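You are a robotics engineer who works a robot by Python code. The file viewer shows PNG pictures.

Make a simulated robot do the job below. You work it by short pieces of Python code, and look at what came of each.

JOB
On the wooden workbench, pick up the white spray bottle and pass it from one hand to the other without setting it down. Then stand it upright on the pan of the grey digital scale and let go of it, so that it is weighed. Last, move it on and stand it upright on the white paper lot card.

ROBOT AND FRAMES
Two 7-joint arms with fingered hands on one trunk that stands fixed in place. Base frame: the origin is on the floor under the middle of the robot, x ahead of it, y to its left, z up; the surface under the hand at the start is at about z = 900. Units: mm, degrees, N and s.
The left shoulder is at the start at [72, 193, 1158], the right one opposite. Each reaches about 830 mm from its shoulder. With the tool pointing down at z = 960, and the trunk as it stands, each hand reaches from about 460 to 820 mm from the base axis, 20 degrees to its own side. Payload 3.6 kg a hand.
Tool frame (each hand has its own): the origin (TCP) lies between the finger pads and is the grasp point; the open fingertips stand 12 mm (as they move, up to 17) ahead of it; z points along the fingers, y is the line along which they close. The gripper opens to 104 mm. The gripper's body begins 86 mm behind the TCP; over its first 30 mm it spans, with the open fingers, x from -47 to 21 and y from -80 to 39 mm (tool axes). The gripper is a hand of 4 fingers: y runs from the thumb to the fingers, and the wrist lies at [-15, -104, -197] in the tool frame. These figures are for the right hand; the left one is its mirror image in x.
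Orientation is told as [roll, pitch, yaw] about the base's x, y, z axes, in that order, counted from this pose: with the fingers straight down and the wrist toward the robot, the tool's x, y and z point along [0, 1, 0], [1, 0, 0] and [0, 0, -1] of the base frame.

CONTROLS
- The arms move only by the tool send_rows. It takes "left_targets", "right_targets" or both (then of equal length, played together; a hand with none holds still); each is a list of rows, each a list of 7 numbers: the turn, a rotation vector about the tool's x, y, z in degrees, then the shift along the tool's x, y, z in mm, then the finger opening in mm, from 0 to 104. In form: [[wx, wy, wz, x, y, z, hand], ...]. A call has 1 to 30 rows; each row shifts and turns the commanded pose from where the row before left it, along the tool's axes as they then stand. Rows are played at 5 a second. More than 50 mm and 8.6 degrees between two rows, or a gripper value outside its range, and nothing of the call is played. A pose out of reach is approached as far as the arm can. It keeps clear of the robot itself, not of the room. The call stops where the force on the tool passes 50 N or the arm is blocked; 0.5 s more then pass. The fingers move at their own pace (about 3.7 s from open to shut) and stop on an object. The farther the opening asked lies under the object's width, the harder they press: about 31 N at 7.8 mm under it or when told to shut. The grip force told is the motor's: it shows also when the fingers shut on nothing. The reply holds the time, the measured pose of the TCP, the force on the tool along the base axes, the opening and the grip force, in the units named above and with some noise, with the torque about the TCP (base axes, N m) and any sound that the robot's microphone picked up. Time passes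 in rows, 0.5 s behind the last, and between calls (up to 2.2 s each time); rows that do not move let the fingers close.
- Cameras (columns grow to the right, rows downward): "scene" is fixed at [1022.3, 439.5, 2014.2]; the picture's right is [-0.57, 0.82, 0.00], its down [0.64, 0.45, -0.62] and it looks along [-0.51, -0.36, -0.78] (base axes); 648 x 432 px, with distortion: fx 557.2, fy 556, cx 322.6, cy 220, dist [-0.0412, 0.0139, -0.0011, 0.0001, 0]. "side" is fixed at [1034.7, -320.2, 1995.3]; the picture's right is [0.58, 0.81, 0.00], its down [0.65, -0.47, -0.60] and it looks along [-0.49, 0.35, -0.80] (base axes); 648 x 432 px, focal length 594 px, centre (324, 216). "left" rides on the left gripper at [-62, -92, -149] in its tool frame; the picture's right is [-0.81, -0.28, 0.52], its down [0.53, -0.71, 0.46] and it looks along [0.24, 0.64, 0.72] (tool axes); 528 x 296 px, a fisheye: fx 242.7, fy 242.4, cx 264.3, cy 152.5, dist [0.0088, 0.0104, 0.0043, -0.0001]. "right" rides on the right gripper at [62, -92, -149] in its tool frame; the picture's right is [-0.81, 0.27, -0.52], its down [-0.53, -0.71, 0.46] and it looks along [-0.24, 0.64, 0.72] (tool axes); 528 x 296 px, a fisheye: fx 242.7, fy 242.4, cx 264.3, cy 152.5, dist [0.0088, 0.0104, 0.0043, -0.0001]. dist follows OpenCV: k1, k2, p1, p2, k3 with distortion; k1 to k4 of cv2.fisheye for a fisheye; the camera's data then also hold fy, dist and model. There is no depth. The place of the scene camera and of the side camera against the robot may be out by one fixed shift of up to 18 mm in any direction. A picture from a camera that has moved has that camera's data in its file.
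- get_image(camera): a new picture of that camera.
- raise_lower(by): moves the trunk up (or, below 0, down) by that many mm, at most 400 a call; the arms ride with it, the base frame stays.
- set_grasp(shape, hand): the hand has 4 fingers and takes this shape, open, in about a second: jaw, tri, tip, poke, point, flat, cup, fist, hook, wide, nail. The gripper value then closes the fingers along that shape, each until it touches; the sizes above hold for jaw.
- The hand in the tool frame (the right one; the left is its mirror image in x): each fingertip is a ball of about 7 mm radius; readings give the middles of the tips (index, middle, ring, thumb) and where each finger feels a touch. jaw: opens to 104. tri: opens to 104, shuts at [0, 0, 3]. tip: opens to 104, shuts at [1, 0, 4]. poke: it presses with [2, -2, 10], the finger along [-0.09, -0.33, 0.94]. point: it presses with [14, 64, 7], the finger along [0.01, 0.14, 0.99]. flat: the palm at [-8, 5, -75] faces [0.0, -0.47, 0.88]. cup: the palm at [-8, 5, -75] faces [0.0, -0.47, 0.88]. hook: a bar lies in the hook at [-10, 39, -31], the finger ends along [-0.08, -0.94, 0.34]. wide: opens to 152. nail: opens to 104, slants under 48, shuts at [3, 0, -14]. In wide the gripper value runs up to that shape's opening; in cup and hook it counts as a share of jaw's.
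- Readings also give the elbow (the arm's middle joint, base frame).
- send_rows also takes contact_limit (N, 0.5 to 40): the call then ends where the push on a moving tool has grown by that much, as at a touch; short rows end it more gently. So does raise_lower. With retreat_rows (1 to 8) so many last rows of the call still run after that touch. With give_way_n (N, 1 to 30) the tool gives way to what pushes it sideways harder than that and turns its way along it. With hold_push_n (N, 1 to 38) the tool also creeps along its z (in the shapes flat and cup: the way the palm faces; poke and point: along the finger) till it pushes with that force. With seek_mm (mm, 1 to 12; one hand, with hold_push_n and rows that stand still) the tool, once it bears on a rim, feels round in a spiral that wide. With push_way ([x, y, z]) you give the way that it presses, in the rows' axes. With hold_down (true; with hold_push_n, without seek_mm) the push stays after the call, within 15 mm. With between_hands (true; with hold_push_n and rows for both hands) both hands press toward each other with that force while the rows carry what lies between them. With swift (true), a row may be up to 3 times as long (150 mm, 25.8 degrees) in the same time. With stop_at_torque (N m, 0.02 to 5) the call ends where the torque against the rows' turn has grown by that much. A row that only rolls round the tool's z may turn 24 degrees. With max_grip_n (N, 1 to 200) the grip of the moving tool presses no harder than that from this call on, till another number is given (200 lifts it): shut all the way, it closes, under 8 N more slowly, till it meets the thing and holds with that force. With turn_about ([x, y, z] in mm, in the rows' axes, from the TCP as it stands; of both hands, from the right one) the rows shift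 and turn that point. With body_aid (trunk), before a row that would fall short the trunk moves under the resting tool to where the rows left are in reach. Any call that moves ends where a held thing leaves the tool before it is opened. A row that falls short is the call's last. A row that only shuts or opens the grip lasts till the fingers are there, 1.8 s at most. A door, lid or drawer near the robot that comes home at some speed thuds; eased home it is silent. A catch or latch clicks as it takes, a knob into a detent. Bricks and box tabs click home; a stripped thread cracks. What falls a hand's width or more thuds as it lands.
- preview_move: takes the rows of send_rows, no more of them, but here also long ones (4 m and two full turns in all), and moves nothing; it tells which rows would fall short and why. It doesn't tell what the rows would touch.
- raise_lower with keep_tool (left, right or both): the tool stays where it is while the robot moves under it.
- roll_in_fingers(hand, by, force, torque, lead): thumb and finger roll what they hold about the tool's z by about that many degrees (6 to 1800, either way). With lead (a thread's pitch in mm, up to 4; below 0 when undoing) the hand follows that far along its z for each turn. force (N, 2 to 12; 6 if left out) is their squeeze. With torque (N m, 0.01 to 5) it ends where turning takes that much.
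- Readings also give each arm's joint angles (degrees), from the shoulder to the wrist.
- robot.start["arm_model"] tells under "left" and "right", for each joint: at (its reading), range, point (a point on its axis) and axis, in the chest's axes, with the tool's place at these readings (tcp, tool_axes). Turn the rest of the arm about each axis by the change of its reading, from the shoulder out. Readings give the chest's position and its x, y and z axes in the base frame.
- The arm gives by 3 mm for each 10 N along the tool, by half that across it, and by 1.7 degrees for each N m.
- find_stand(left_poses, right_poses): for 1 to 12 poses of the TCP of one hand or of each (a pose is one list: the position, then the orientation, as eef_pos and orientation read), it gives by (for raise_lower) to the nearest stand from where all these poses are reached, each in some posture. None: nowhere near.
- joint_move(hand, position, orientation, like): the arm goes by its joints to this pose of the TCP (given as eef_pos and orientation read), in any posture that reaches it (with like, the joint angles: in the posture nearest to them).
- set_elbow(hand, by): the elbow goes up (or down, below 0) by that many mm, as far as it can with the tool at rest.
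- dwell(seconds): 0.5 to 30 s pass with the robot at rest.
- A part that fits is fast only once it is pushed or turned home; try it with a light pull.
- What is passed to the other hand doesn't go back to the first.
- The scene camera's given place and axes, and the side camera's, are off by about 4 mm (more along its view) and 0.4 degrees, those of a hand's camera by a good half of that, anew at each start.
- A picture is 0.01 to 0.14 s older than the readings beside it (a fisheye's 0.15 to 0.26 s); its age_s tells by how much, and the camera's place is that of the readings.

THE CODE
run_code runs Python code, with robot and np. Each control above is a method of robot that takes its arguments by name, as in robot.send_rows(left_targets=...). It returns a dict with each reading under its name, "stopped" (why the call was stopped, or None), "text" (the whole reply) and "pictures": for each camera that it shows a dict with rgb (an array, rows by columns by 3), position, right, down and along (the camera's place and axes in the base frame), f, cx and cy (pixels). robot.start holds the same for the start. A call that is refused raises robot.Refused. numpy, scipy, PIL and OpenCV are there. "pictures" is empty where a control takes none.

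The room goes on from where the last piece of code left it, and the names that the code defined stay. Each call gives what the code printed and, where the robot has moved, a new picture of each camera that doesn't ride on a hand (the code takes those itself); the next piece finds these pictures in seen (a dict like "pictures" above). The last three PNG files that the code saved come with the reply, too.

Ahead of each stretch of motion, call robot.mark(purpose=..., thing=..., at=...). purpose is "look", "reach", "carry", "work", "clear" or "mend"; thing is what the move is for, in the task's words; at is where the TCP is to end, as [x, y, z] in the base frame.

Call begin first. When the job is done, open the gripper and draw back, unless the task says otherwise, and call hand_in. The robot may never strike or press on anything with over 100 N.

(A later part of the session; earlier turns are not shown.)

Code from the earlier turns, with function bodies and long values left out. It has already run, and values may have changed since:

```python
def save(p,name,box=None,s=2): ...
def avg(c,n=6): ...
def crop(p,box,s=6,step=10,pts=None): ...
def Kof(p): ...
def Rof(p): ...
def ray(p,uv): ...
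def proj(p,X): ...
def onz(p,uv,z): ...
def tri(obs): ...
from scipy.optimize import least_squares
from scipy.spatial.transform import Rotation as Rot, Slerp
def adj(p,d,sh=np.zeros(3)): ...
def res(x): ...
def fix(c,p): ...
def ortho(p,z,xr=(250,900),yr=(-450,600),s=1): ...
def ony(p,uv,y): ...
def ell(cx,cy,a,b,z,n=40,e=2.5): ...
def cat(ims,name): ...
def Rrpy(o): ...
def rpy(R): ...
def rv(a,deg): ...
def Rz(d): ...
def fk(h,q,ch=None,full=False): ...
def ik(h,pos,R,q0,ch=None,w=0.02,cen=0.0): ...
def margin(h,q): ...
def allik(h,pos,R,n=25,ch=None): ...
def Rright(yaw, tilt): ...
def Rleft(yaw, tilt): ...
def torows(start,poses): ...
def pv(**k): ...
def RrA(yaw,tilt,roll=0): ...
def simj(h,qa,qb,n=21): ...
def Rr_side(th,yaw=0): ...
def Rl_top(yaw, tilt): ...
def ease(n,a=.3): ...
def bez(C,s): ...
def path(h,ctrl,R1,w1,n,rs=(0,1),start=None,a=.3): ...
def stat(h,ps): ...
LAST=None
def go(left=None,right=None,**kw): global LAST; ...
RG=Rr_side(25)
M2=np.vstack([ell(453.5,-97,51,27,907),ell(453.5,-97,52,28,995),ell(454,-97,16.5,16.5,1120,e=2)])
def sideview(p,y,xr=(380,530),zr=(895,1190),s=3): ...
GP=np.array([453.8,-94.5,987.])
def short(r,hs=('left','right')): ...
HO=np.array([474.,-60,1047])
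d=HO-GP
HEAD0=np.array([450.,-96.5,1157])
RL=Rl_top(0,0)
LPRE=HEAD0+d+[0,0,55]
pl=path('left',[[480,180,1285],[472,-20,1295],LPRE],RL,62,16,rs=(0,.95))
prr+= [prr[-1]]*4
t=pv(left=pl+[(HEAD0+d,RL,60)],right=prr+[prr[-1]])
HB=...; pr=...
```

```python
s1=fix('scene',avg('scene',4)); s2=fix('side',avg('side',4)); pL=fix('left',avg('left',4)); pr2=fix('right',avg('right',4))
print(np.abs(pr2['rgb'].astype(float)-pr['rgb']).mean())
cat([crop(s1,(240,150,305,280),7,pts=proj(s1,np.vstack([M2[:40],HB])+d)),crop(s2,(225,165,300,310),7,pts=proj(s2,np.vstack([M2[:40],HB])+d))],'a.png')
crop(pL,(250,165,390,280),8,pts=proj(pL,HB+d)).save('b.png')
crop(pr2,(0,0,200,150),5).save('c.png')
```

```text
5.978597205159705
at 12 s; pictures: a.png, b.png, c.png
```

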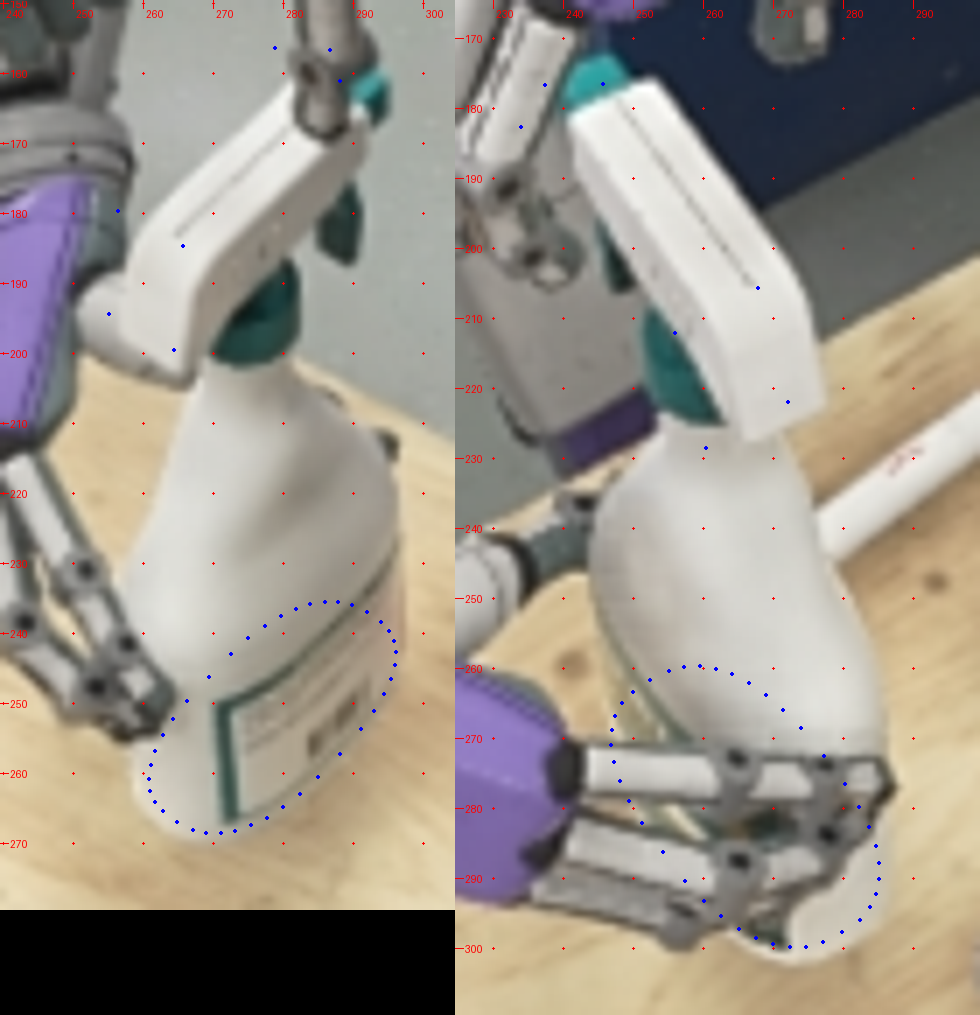

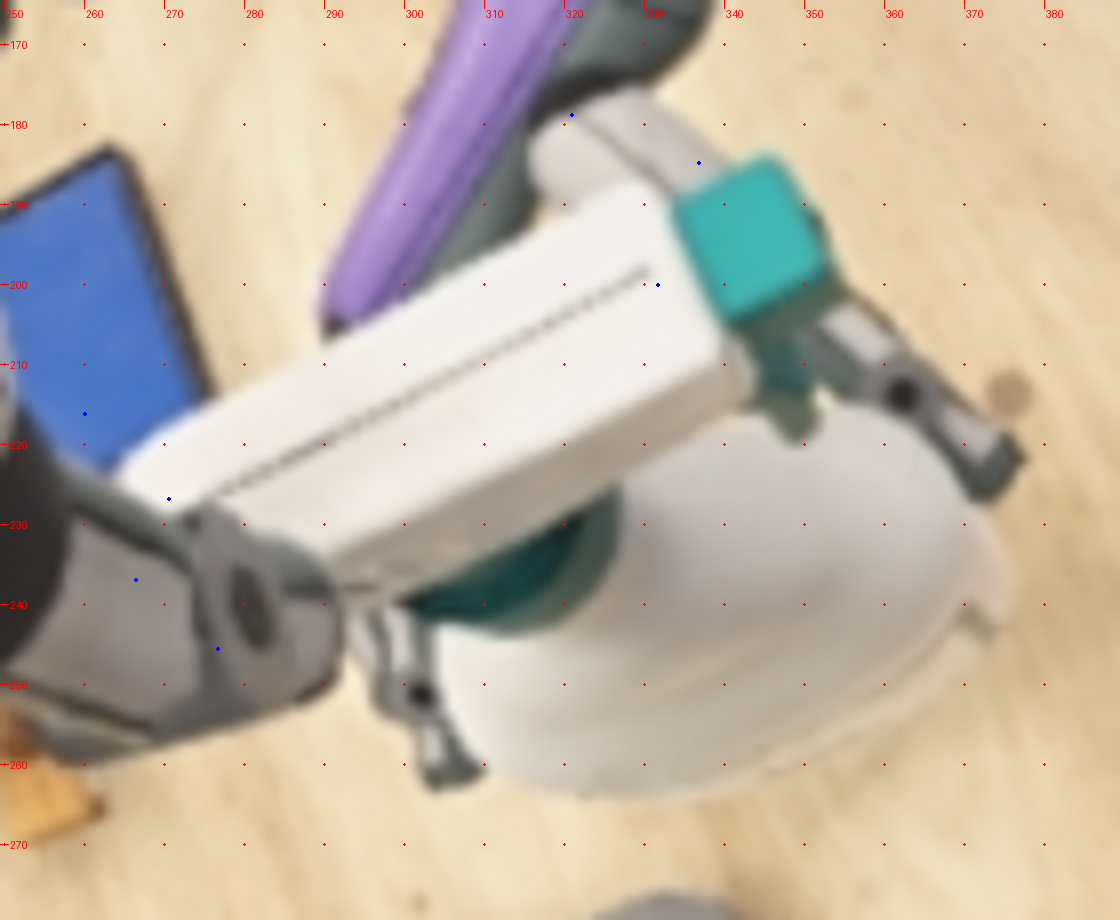

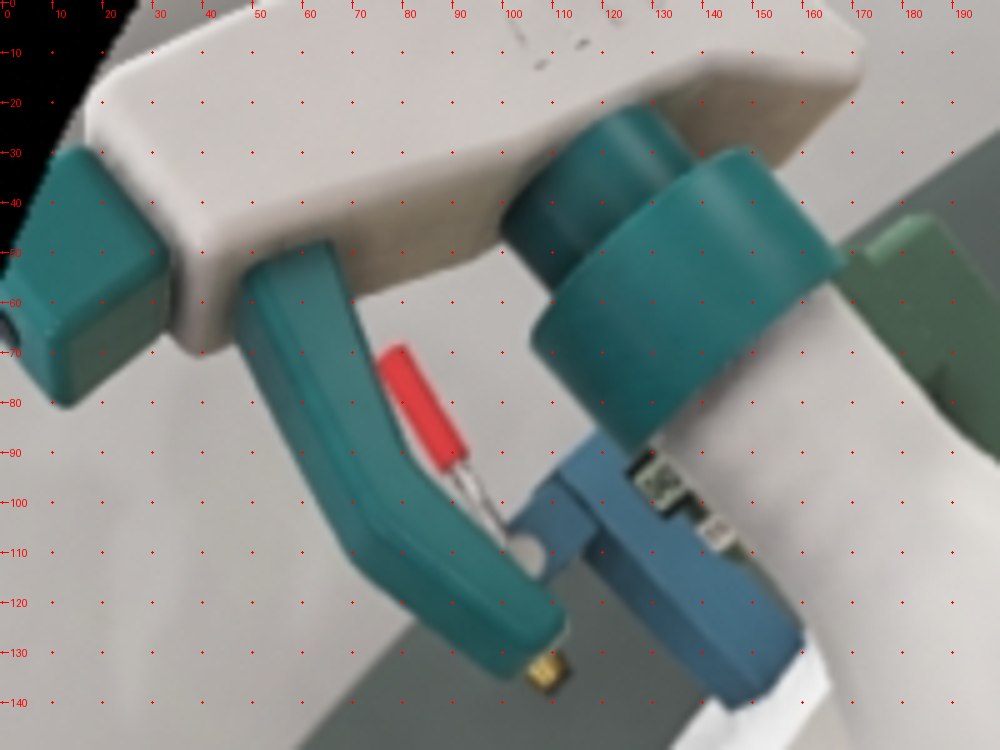

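```python
pts_now={
'FR':tri([(s2,(240.3,181.5)),(pL,(330.5,187.3)),(pr2,(18,18))]),
'FL':tri([(s2,(252.5,175.5)),(pL,(340,208)),(s1,(291.5,166))]),
'noz':tri([(s2,(244.3,176)),(pL,(343,194))]),
'BR':tri([(s1,(258.7,184)),(s2,(262,212))]),
'BL':tri([(s1,(267.7,189.5)),(s2,(273.5,205.5))]),
'blR':tri([(s1,(256.7,199.3)),(s2,(265.7,228))]),
'blL':tri([(s1,(265.7,204.7)),(s2,(277.7,221.3))]),
}
for k,i in zip(['FR','FL','BR','BL','blR','blL','noz'],range(7)): print(k,pts_now[k],pts_now[k][0]-HB[i]-d)
# rigid fit
MOD=[(HB[0],s2,(240.3,181.5)),(HB[0],pL,(330.5,187.3)),(HB[1],s2,(252.5,175.5)),(HB[1],pL,(340,208)),(HB[6],s2,(244.3,176)),(HB[6],pL,(343,194)),
(HB[2],s1,(258.7,184)),(HB[2],s2,(262,212)),(HB[3],s1,(267.7,189.5)),(HB[3],s2,(273.5,205.5)),([490.7,-110.1,1134.2],s1,(256.7,199.3)),([490.7,-110.1,1134.2],s2,(265.7,228)),([492.3,-86.3,1135.3],s1,(265.7,204.7)),([492.3,-86.3,1135.3],s2,(277.7,221.3)),
([498.6,-77.9,988.8],s1,(270.3,249.7)),([498.1,-78.5,917.8],s1,(271.5,267.3))]
B0=np.array([453.5,-97,905.])
def f(x): return np.concatenate([(proj(p,Rot.from_rotvec(x[3:],degrees=True).apply(np.array(X)-B0)+x[:3])[0]-uv)*(.5 if p is pL else 1) for X,p,uv in MOD])
s=least_squares(f,np.r_[B0+d,0,0,0]); print(s.x,B0+d,s.fun)
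RB=Rot.from_rotvec(s.x[3:],degrees=True); print('head grip',RB.apply(HEAD0-B0)+s.x[:3],HEAD0+d)
print('seam',onz(pL,(330.5,198),1229),onz(pL,(277,226),1225))
Rl=Rrpy(LAST['left_orientation']); tips=np.array(LAST['left_eef_pos'])+np.array(LAST['left_fingertips'])@Rl.T
print(proj(pL,tips),proj(s1,tips),proj(s2,tips))
```

```text
FR (array([ 431.5,  -63. , 1228.2]), [1.8, 2.8, 2.2]) [-0.7 10.  -4.8]
FL (array([ 432.1,  -40.5, 1227. ]), [2.8, 3.2, 2.2]) [-0.1  9.7 -6. ]
BR (array([ 505.7,  -65. , 1224.3]), [0.3, 0.3]) [ 4.   8.8 -2.7]
BL (array([ 506. ,  -42.7, 1224. ]), [1.0, 1.0]) [ 4.3  8.5 -3. ]
blR (array([ 514.6,  -66.2, 1189.2]), [1.6, 1.6]) [ 4.4  8.3 -2.8]
blL (array([ 515.6,  -42.9, 1189.9]), [1.9, 1.9]) [ 5.4  8.6 -2.1]
noz (array([ 423.3,  -50.7, 1227. ]), [2.1, 2.1]) [ 0.6 10.3 -4. ]
[474.8 -65.6 959.9  -2.8  -0.   -0.1] [473.7 -62.5 965. ] [-0.5  0.7 -2.1  1.5 -1.   1.1 -1.2  2.3 -1.2  0.5 -0.3  1.4  1.5 -0.2
 -0.3 -0.4  1.9 -0.2 -0.   0.   0.7 -2.  -1.1  0.1  0.8 -1.5 -0.5  0.6
  0.3  0.3  0.2  0.1]
head grip [ 471.2  -52.8 1211.5] [ 470.2  -62.  1217. ]
seam [ 432.9  -54.3 1229. ] [ 489.1  -57.2 1225. ]
[[263.7 158.7]
 [247.7 168.6]
 [230.1 176. ]
 [286.1 244.9]] [[256.6 147.7]
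 [250.7 152.8]
 [245.  156.1]
 [287.4 165.5]] [[226.9 188.8]
 [232.2 195.8]
 [237.4 200.5]
 [270.5 168.3]]
at 12 s; pictures: none, as the robot has not moved
```

```python
LG=np.array([470.,-54.5,1211.]); RLG=rv([1,0,0],-2.5)@RL
robot.mark(purpose='reach',thing='white spray bottle, taken over by the left hand',at=LG.tolist())
pl=path('left',[LG+[0,1,25],LG],RLG,40,7)+[(LG,RLG,12)]*3
r=go(left=pl)
pL=fix('left',avg('left',2)); pr=fix('right',avg('right',2))
save(pL,'a.png');save(pr,'b.png')
```

```text
t: 15.2
left_eef_pos: [469.3, -53.3, 1216.7]
left_orientation: [-0.2, -3.1, -89.9]
left_wrist_force: [-1.3, 0.8, 11.5]
left_mean force: [-1.64, 1.05, 11.17]
left_wrist_torque: [-0.02, 0.0, 0.07]
left_width: 16.7
left_grasp_force: 18.8
left_shape: jaw
left_fingertips: [[-5.3, 8.5, 1.5], [11.2, 12.0, 2.0], [26.9, 11.0, -0.5], [-0.2, -15.0, 0.2]]
left_touch: [[-6.5, 9.9, 9.5], [12.1, 8.9, 7.1], -, [3.8, -14.9, 8.1]]
left_joint angles: [129.1, 16.5, -55.8, 79.4, 108.5, -90.2, -17.5]
left_elbow: [370.3, 262.4, 1230.0]
right_eef_pos: [474.9, -60.2, 1044.6]
right_orientation: [65.1, 0.6, -0.2]
right_wrist_force: [1.8, -1.3, -19.0]
right_mean force: [1.92, -1.43, -19.21]
right_wrist_torque: [0.09, 0.29, -0.07]
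right_width: 96.8
right_grasp_force: 30.8
right_shape: wide
right_fingertips: [[3.1, 55.5, 2.5], [-13.2, 55.7, 3.6], [-28.4, 51.3, 0.5], [-10.7, -54.0, 2.8]]
right_touch: [[4.6, 50.2, -5.6], [-11.8, 50.8, 4.6], [-27.0, 48.1, 3.1], [-10.5, -49.7, 3.2]]
right_joint angles: [-19.3, 122.4, 30.5, 130.4, -42.0, -13.9, -146.1]
right_elbow: [220.2, -449.1, 1259.4]
left joints allow a turn about the tool's z of: [50.0, -150.0]
trunk travel left (down, up): [-391.0, 145.0]
chest position: [55.2, -0.6, 1167.6]
chest axes: [[0.8753, 0.0, -0.4836], [0.0, 1.0, 0.0], [0.4836, 0.0, 0.8753]]
at 15 s; pictures: scene, side, a.png, b.png
```

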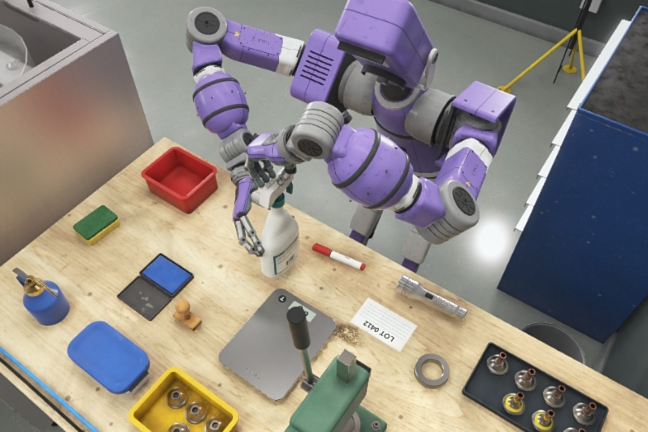

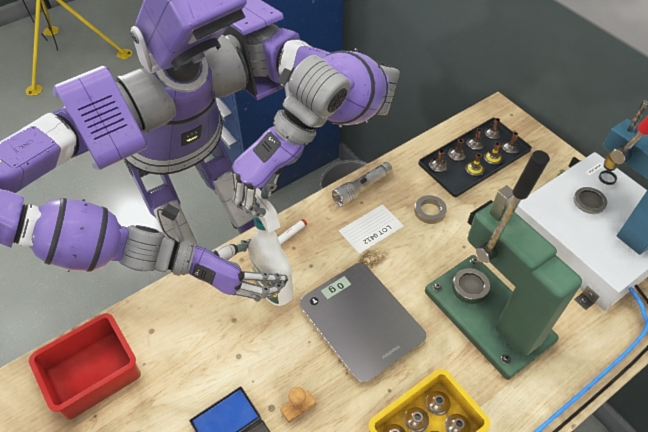

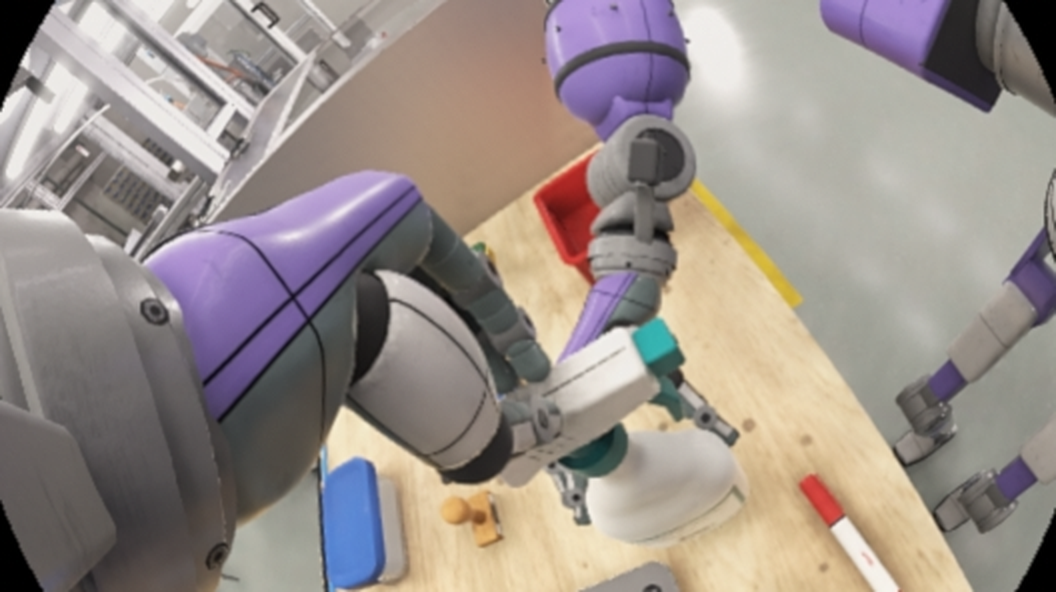

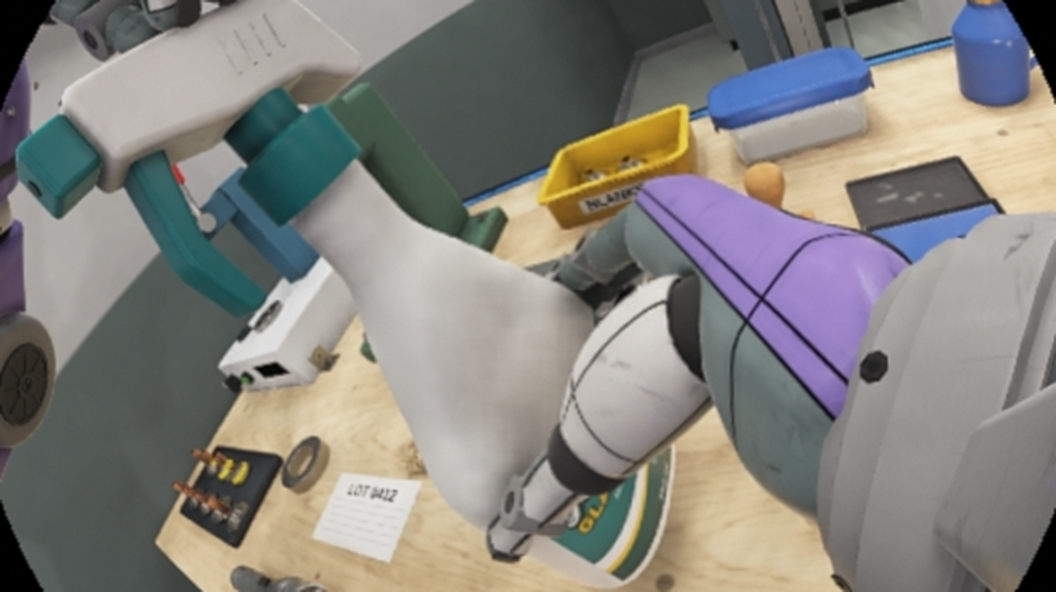

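```python
s1=fix('scene',avg('scene',4)); s2=fix('side',avg('side',4)); pL=fix('left',avg('left',4)); pr2=fix('right',avg('right',4))
rr=robot.get_image(camera='left'); print(rr['text'])
cat([crop(s1,(240,150,310,290),7),crop(s2,(225,165,300,310),7)],'a.png')
crop(pL,(230,145,390,280),7).save('b.png')
crop(pr2,(0,0,200,170),5).save('c.png')
```

```text
taken
at 15 s; pictures: a.png, b.png, c.png
```

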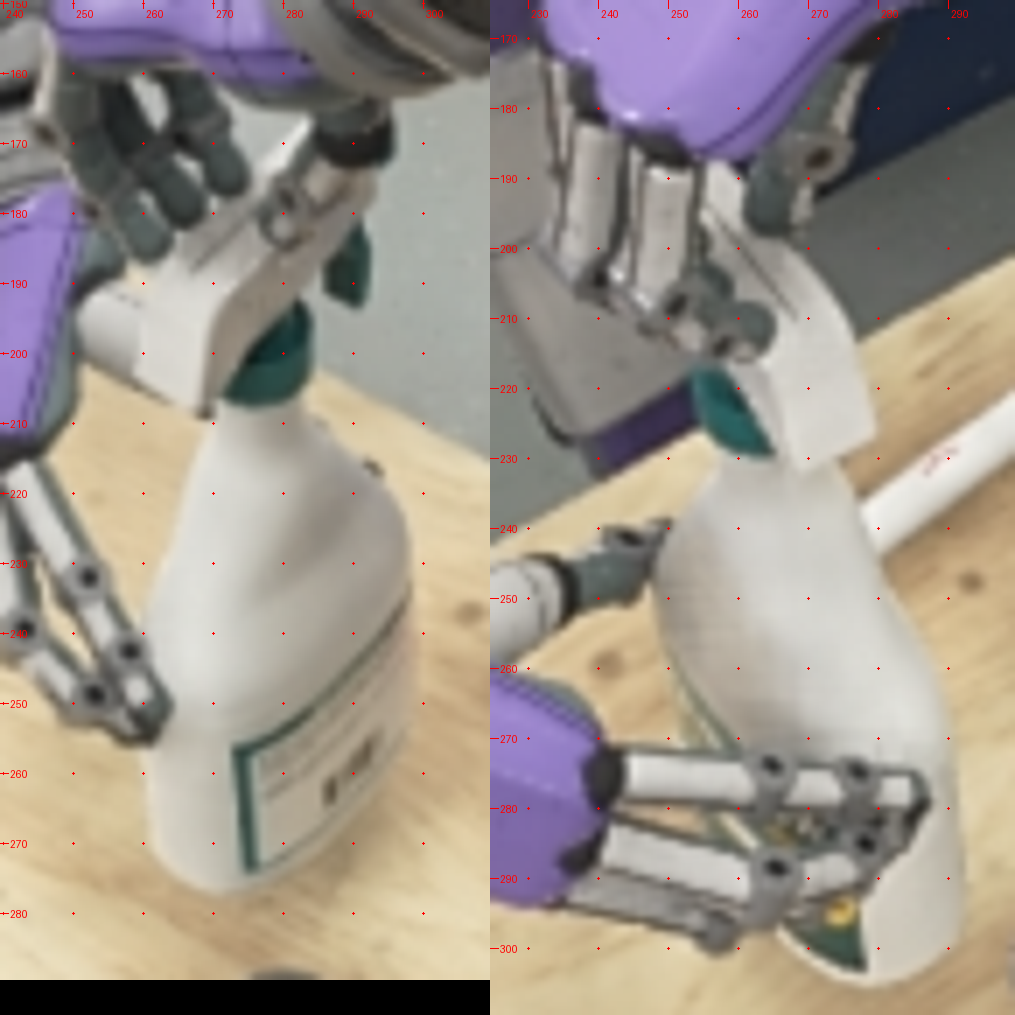

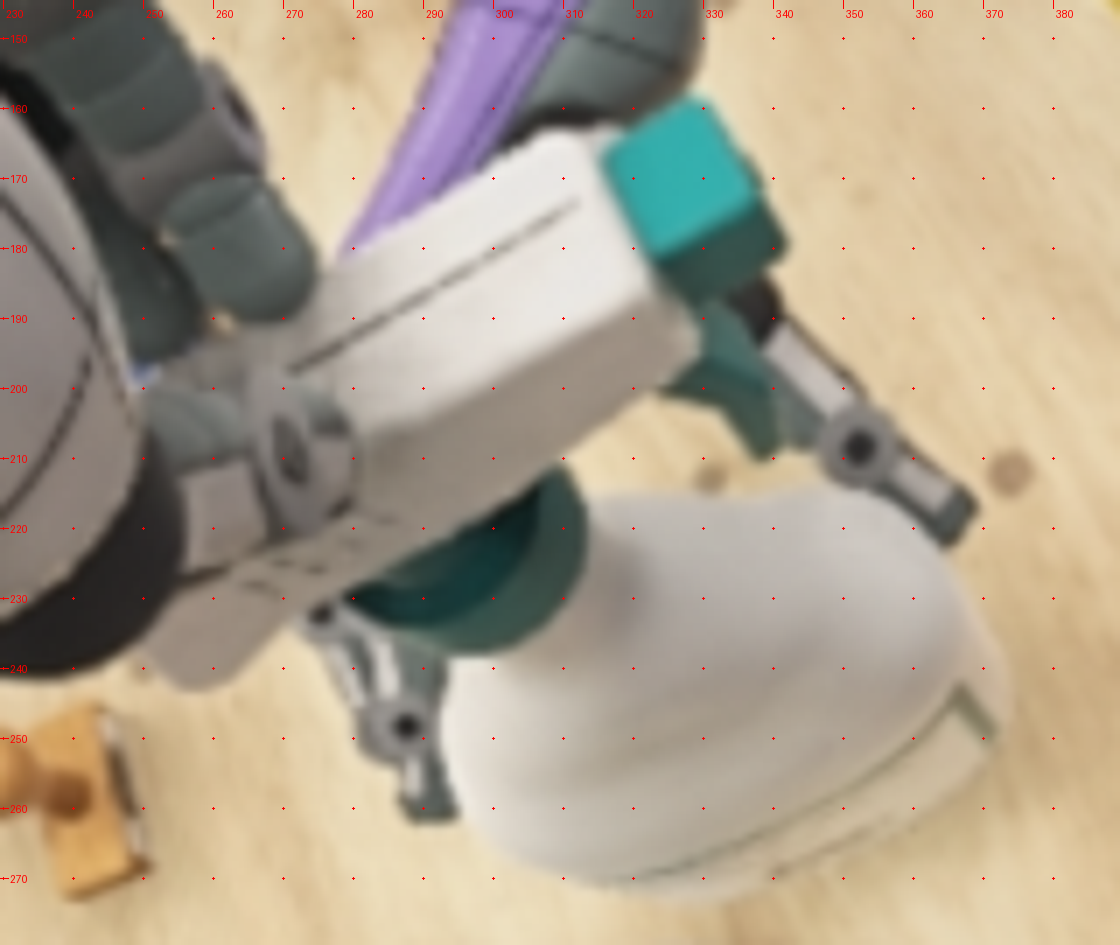

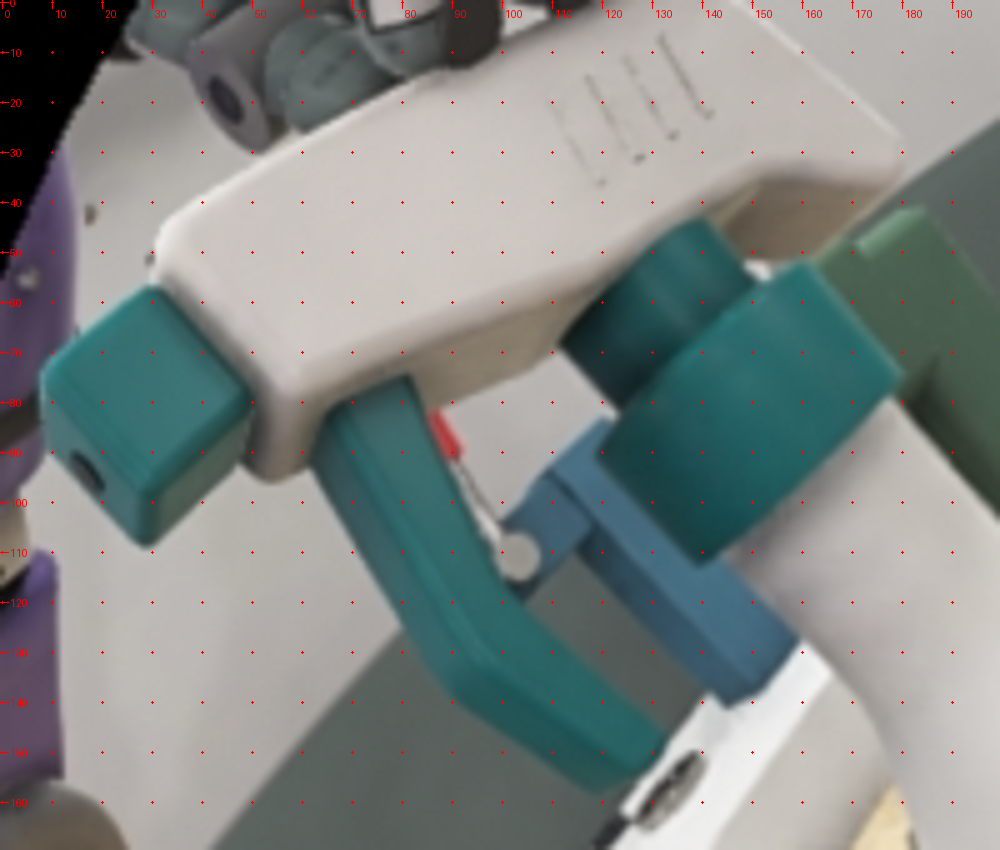

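```python
MOD=[(HB[0],pL,(310.5,162.5)),(HB[1],pL,(322.5,185.5)),(HB[6],pL,(326.5,169.5)),(HB[0],pr2,(32,45)),
([490.7,-110.1,1134.2],s1,(258.7,203.3)),([490.7,-110.1,1134.2],s2,(267.7,232.3)),([492.3,-86.3,1135.3],s1,(268.5,209)),([492.3,-86.3,1135.3],s2,(279.7,226)),
(HB[3],s1,(270.5,194)),(HB[3],s2,(275.5,210.5)),
([498.6,-77.9,988.8],s1,(272.8,256)),([498.1,-78.5,917.8],s1,(274.7,274.5))]
s=least_squares(f,np.r_[B0+d,0,0,0]); print(s.x,s.fun)
RB=Rot.from_rotvec(s.x[3:],degrees=True); print('head grip',RB.apply(HEAD0-B0)+s.x[:3],'body',RB.apply([0,0,92])+s.x[:3])
for h in ['left','right']:
    Rl=Rrpy(LAST[h+'_orientation']); print(h,[np.array(LAST[h+'_eef_pos'])+Rl@np.array(t) for t in LAST[h+'_touch'] if isinstance(t,(list,np.ndarray))] if not isinstance(LAST[h+'_touch'],str) else LAST[h+'_touch'])
MM=RB.apply(np.vstack([M2,HB])-B0)+s.x[:3]
cat([crop(s1,(240,150,310,290),6,pts=proj(s1,MM)),crop(s2,(225,165,300,310),6,pts=proj(s2,MM))],'a.png')
crop(pL,(230,145,390,280),6,pts=proj(pL,MM)).save('b.png')
crop(pr2,(0,0,400,296),3,step=50,pts=proj(pr2,MM)).save('c.png')
```

```text
[480.3 -58.4 943.2  -1.3  -1.7   3.1] [-1.8  0.9 -1.3  0.6 -0.7  0.1  0.4  0.5  0.9 -0.2 -0.9  0.1  0.5 -0.7
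 -0.9 -0.5  1.4  0.1 -1.5 -0.9  0.5  0.2 -0.4 -0.2]
head grip [ 469.2  -52.5 1194.9] body [ 477.5  -56.4 1035.1]
left [array([ 462.8,  -63.7, 1207.8]), array([ 481.4,  -62.6, 1210. ]), array([ 473. ,  -38.9, 1207.8])]
right [array([ 525.2,  -63.5, 1050.6]), array([ 525.6,  -61.2, 1031.4]), array([ 522.7,  -68.9, 1018.3]), array([ 425.1,  -61.5, 1034.2])]
at 15 s; pictures: a.png, b.png, c.png
```

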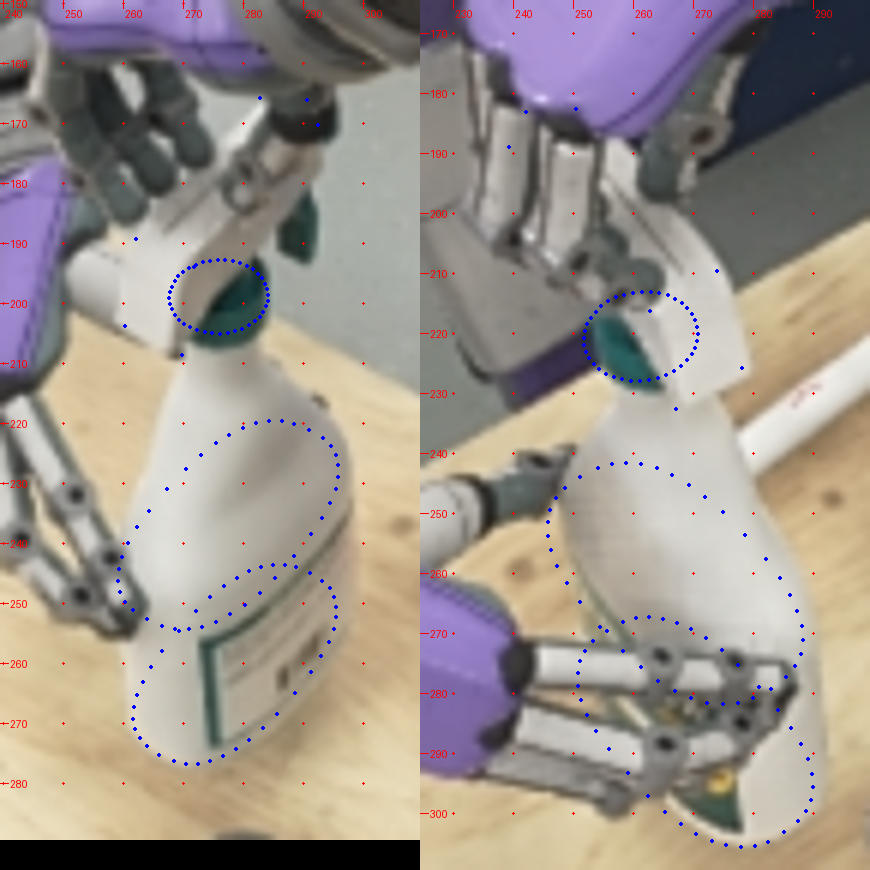

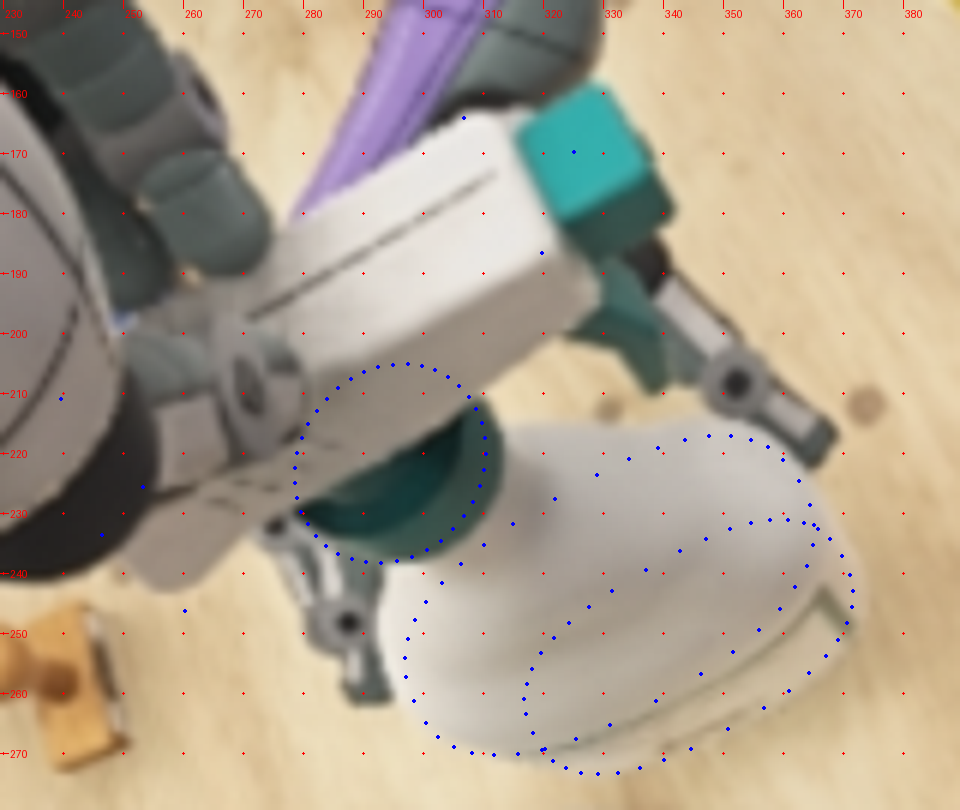

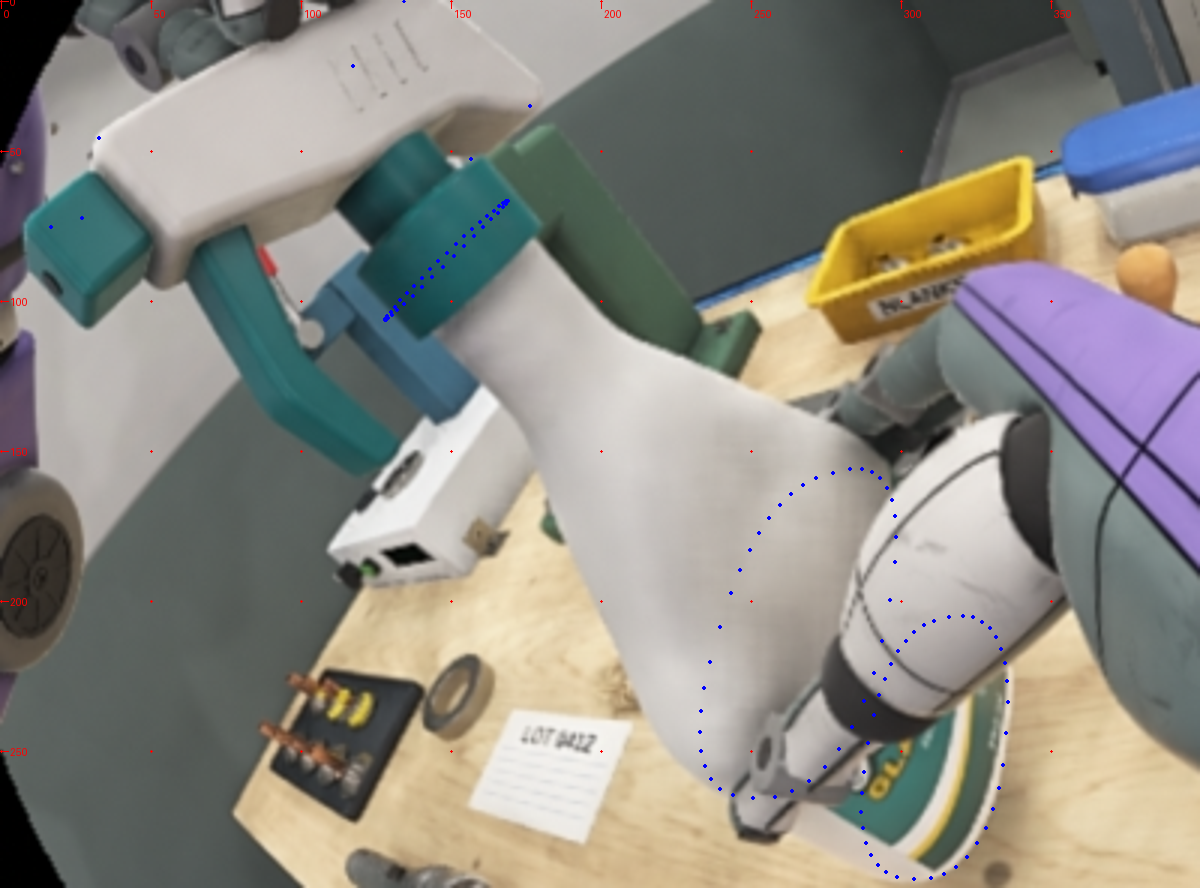

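```python
U=np.array([469.5,-51.,1235.]); RLG=Rz(2)@rv([1,0,0],-2)@RL
robot.mark(purpose='mend',thing='white spray bottle, new grip on its head',at=[469.5,-51,1197])
pl=path('left',[U],RLG,66,5); pl[0]=(pl[0][0],pl[0][1],17); pl+= [pl[-1]]*2
r=go(left=pl)
s1=fix('scene',avg('scene',3)); s2=fix('side',avg('side',3)); pL=fix('left',avg('left',3)); pr2=fix('right',avg('right',3))
cat([crop(s1,(240,150,310,290),7,pts=proj(s1,MM)),crop(s2,(225,165,300,310),7,pts=proj(s2,MM))],'a.png')
crop(pL,(230,145,390,280),7,pts=proj(pL,MM)).save('b.png')
crop(pr2,(0,0,400,296),3,step=50,pts=proj(pr2,MM)).save('c.png')
```

```text
t: 16.9
left_eef_pos: [470.9, -51.7, 1234.7]
left_orientation: [-0.1, -2.3, -88.0]
left_wrist_force: [-0.6, 0.1, -1.2]
left_mean force: [0.11, 0.1, -0.07]
left_wrist_torque: [0.01, -0.01, -0.01]
left_width: 66.6
left_grasp_force: 0.0
left_shape: jaw
left_fingertips: [[-6.3, 41.1, 4.4], [10.7, 39.8, 4.1], [26.9, 39.4, 1.2], [-0.3, -41.7, 3.1]]
left_joint angles: [131.8, 15.7, -55.5, 76.8, 108.4, -92.1, -15.9]
left_elbow: [370.6, 254.7, 1239.8]
right_eef_pos: [475.1, -60.9, 1046.9]
right_orientation: [64.9, 0.1, -0.1]
right_wrist_force: [0.5, 0.0, -7.8]
right_mean force: [0.15, -0.31, -7.72]
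right_wrist_torque: [-0.06, -0.03, -0.03]
right_width: 97.2
right_grasp_force: 31.3
right_shape: wide
right_fingertips: [[4.2, 55.2, 3.8], [-10.0, 55.1, 3.6], [-26.6, 52.7, 1.4], [-10.5, -53.5, 1.7]]
right_touch: [[4.9, 49.4, -4.9], [-10.8, 51.0, 5.2], [-25.7, 47.6, 2.7], [-9.0, -50.3, 2.8]]
right_joint angles: [-18.8, 122.3, 30.3, 130.5, -42.0, -13.9, -146.3]
right_elbow: [223.9, -448.7, 1262.4]
left joints allow a turn about the tool's z of: [50.0, -140.0]
trunk travel left (down, up): [-391.0, 145.0]
chest position: [55.2, -0.7, 1167.6]
chest axes: [[0.8753, 0.0, -0.4837], [0.0, 1.0, 0.0001], [0.4837, -0.0001, 0.8753]]
at 17 s; pictures: scene, side, a.png, b.png, c.png
```

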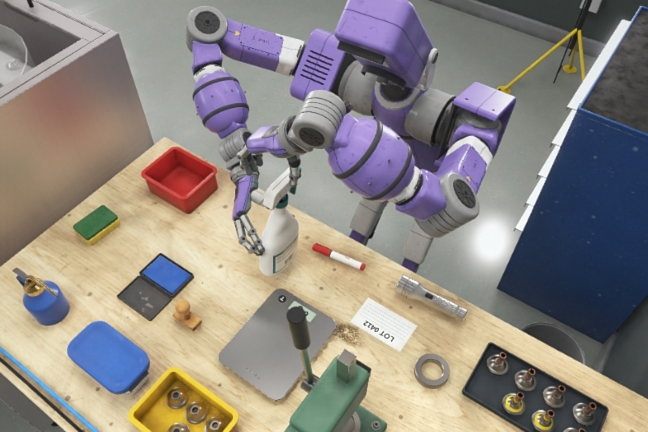

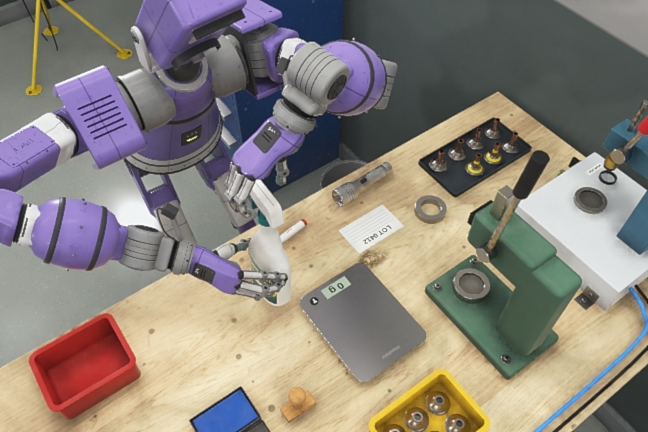

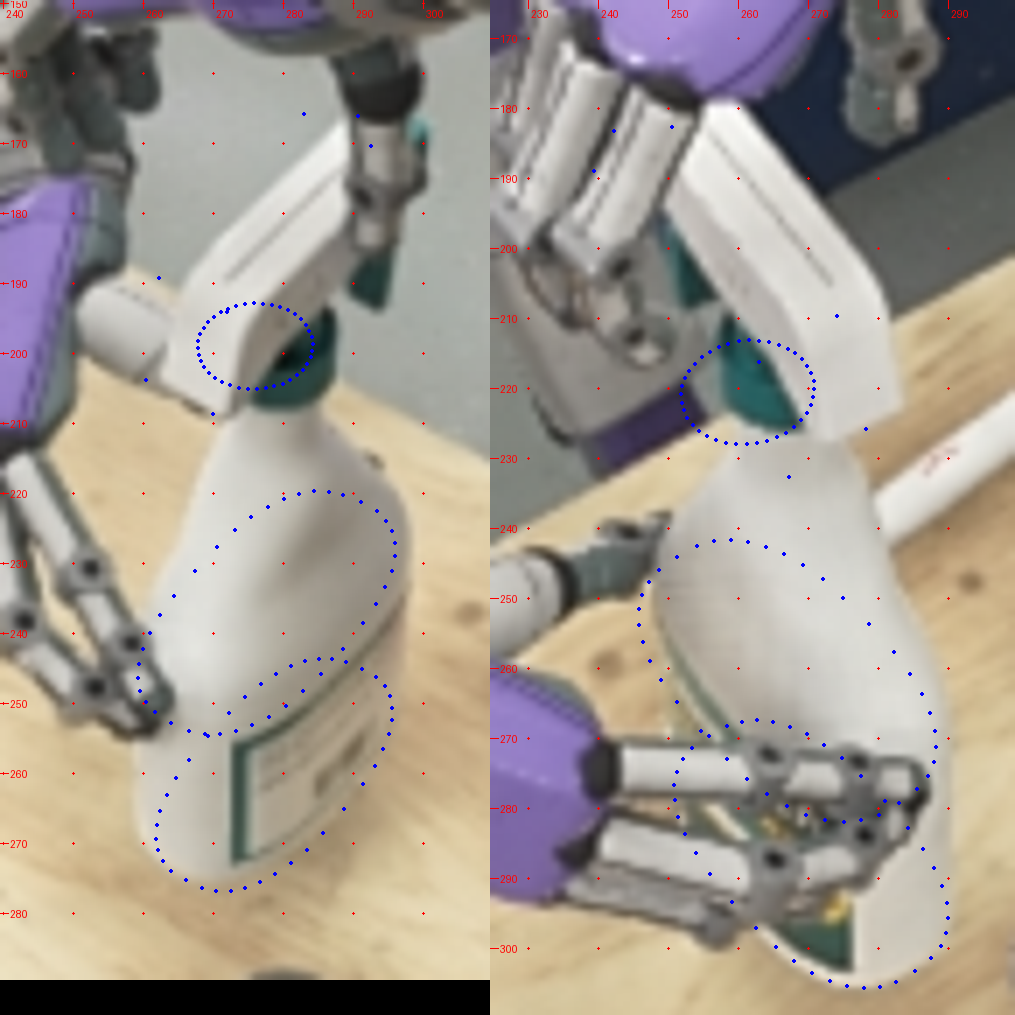

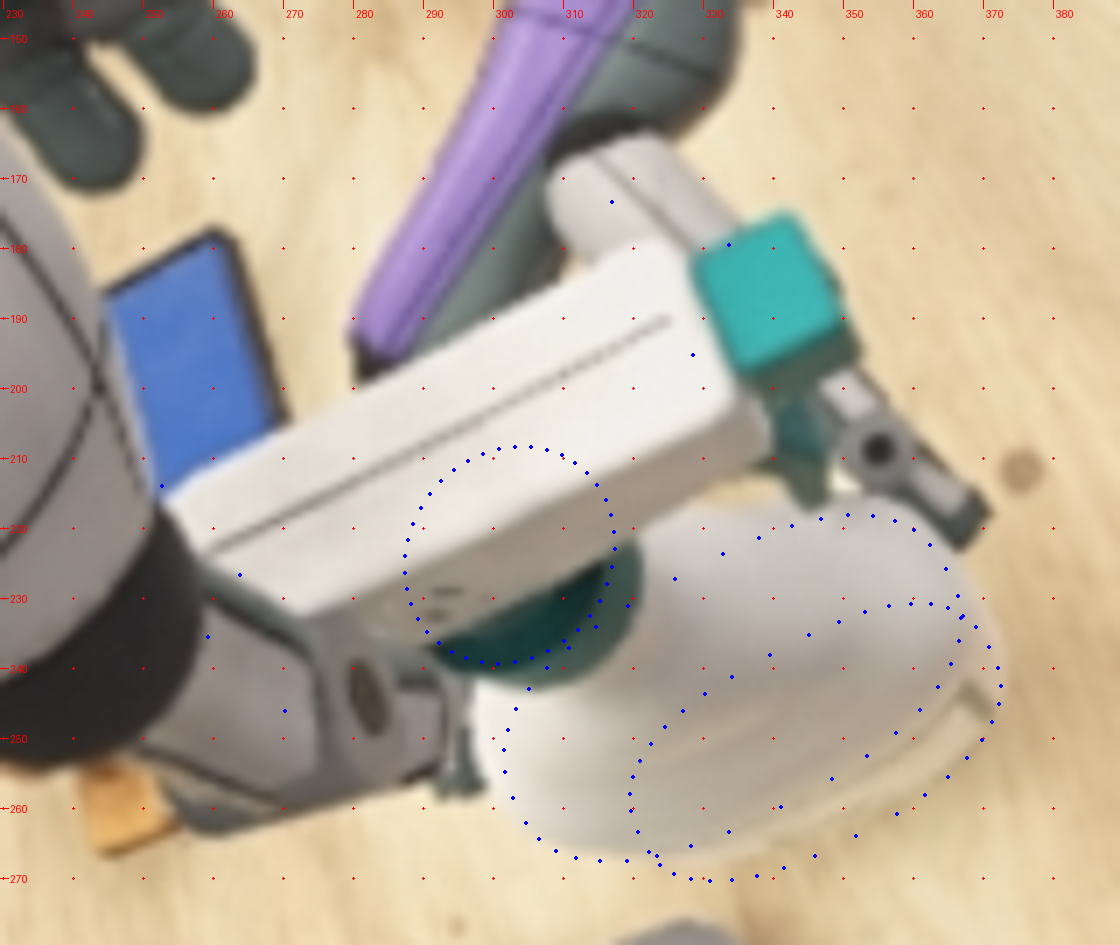

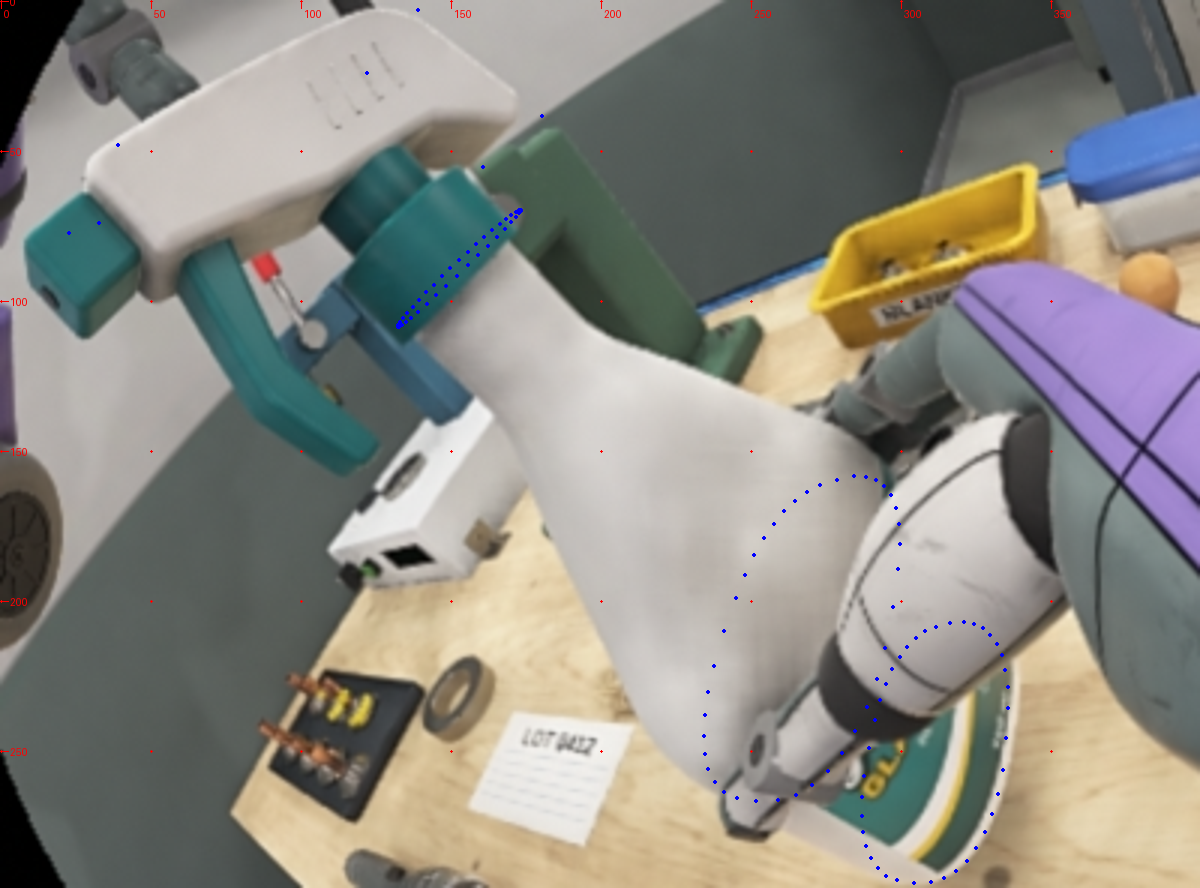

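```python
MOD=[(HB[0],pL,(322.5,178.5)),(HB[1],pL,(334,202.5)),(HB[6],pL,(339,186.3)),(HB[0],pr2,(29.5,54)),
([490.7,-110.1,1134.2],s1,(262,204)),([490.7,-110.1,1134.2],s2,(271.3,228.7)),([492.3,-86.3,1135.3],s1,(271.5,209.7)),([492.3,-86.3,1135.3],s2,(283.7,222.5)),
(HB[3],s1,(274.7,195)),(HB[3],s2,(280,206.5)),(HB[2],s1,(265.3,189.7)),(HB[2],s2,(268.3,213)),
([498.6,-77.9,988.8],s1,(272.5,255.5)),([498.1,-78.5,917.8],s1,(272.7,273.3))]
s=least_squares(f,np.r_[B0+d,0,0,0]); print(s.x,s.fun)
RB=Rot.from_rotvec(s.x[3:],degrees=True); print('head grip',RB.apply(HEAD0-B0)+s.x[:3],'body',RB.apply([0,0,92])+s.x[:3])
```

```text
[481.3 -62.9 947.3  -4.4  -2.    3. ] [-1.2  1.1 -0.6  0.9 -0.6  0.5  1.2 -0.1  0.6 -0.7 -0.9 -0.2  0.7 -0.8
 -1.3 -0.3  1.2  0.1 -1.4 -0.8  0.9  0.1 -0.9 -1.2  0.5  0.1 -0.1 -0.2]
head grip [ 468.7  -43.5 1198.3] body [ 478.   -55.9 1039. ]
at 17 s; pictures: none, as the robot has not moved
```

```python
LG=np.array([468.5,-42.,1196.5]); RLG=RB.as_matrix()@RL
pl=path('left',[LG+[0,1,30],LG],RLG,68,6)
r=go(left=pl,contact_limit=3)
pL=fix('left',avg('left',1)); MM=RB.apply(np.vstack([M2,HB])-B0)+s.x[:3]
crop(pL,(210,125,390,280),5,pts=proj(pL,MM)).save('a.png')
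if not r['stopped'] and 'left_touch' not in r:
    r=go(left=[(LG,RLG,12)]*2)
pL=fix('left',avg('left',2)); pr2=fix('right',avg('right',2))
crop(pL,(210,125,390,280),5,pts=proj(pL,MM)).save('b.png')
crop(pr2,(0,0,400,296),3,step=50,pts=proj(pr2,MM)).save('c.png')
```

```text
t: 19.1
left_eef_pos: [469.7, -42.6, 1196.5]
left_orientation: [1.9, -4.4, -87.1]
left_wrist_force: [-0.2, 0.3, 0.1]
left_wrist_torque: [-0.04, -0.02, 0.01]
left_width: 67.3
left_grasp_force: 0.1
left_shape: jaw
left_fingertips: [[-6.3, 41.1, 4.4], [10.7, 39.8, 4.1], [26.0, 41.1, 0.4], [-0.3, -41.7, 3.1]]
left_joint angles: [126.5, 21.6, -56.6, 87.7, 106.4, -85.7, -14.4]
left_elbow: [365.9, 284.9, 1211.2]
right_eef_pos: [475.1, -60.9, 1046.9]
right_orientation: [64.9, 0.1, -0.1]
right_wrist_force: [0.5, -0.2, -6.9]
right_wrist_torque: [-0.07, 0.0, 0.0]
right_width: 97.1
right_grasp_force: 30.6
right_shape: wide
right_fingertips: [[4.2, 55.2, 3.8], [-10.0, 55.1, 3.6], [-26.6, 52.7, 1.4], [-8.8, -55.4, 2.0]]
right_touch: [[4.8, 48.4, -4.4], [-11.8, 50.4, 5.3], [-25.6, 47.3, 2.7], [-8.7, -49.8, 3.1]]
right_joint angles: [-18.4, 122.4, 30.2, 130.6, -41.8, -13.8, -146.3]
right_elbow: [222.1, -450.4, 1257.3]
left joints allow a turn about the tool's z of: [60.0, -160.0]
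trunk travel left (down, up): [-391.0, 145.0]
chest position: [56.0, -0.3, 1166.3]
chest axes: [[0.8745, 0.0, -0.485], [0.0, 1.0, 0.0001], [0.485, 0.0, 0.8745]]
t: 21.0
left_eef_pos: [469.6, -42.9, 1196.1]
left_orientation: [1.9, -4.5, -87.3]
left_wrist_force: [0.3, -0.7, -0.7]
left_mean force: [-0.06, -0.13, 0.06]
left_wrist_torque: [-0.08, -0.05, -0.14]
left_width: 17.1
left_grasp_force: 24.2
left_shape: jaw
left_fingertips: [[-5.0, 12.7, 2.8], [11.2, 15.3, 4.0], [26.5, 15.6, 0.0], [0.1, -18.6, 0.9]]
left_touch: [[-6.1, 8.8, 3.0], [11.0, 10.5, 3.6], [28.5, 10.9, 1.0], [0.6, -14.0, 2.3]]
left_joint angles: [126.4, 21.6, -56.5, 87.6, 106.5, -85.7, -14.7]
left_elbow: [365.9, 284.9, 1211.2]
right_eef_pos: [475.0, -60.8, 1047.1]
right_orientation: [64.9, 0.3, 0.2]
right_wrist_force: [0.9, 0.7, -6.3]
right_mean force: [0.23, 0.26, -7.48]
right_wrist_torque: [-0.08, 0.04, 0.12]
right_width: 97.2
right_grasp_force: 30.8
right_shape: wide
right_fingertips: [[4.2, 55.2, 3.8], [-10.0, 55.1, 3.6], [-26.6, 52.7, 1.4], [-9.8, -54.9, 1.8]]
right_touch: [[5.0, 48.9, -2.6], [-11.3, 49.7, 4.5], [-25.4, 48.0, 2.4], [-8.7, -49.8, 3.8]]
right_joint angles: [-18.5, 122.2, 30.5, 130.4, -42.0, -13.3, -146.2]
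right_elbow: [220.8, -448.5, 1257.5]
left joints allow a turn about the tool's z of: [60.0, -160.0]
trunk travel left (down, up): [-391.0, 145.0]
chest position: [56.0, -0.3, 1166.3]
chest axes: [[0.8745, 0.0, -0.4851], [0.0, 1.0, 0.0001], [0.4851, 0.0, 0.8745]]
at 21 s; pictures: scene, side, a.png, b.png, c.png
```

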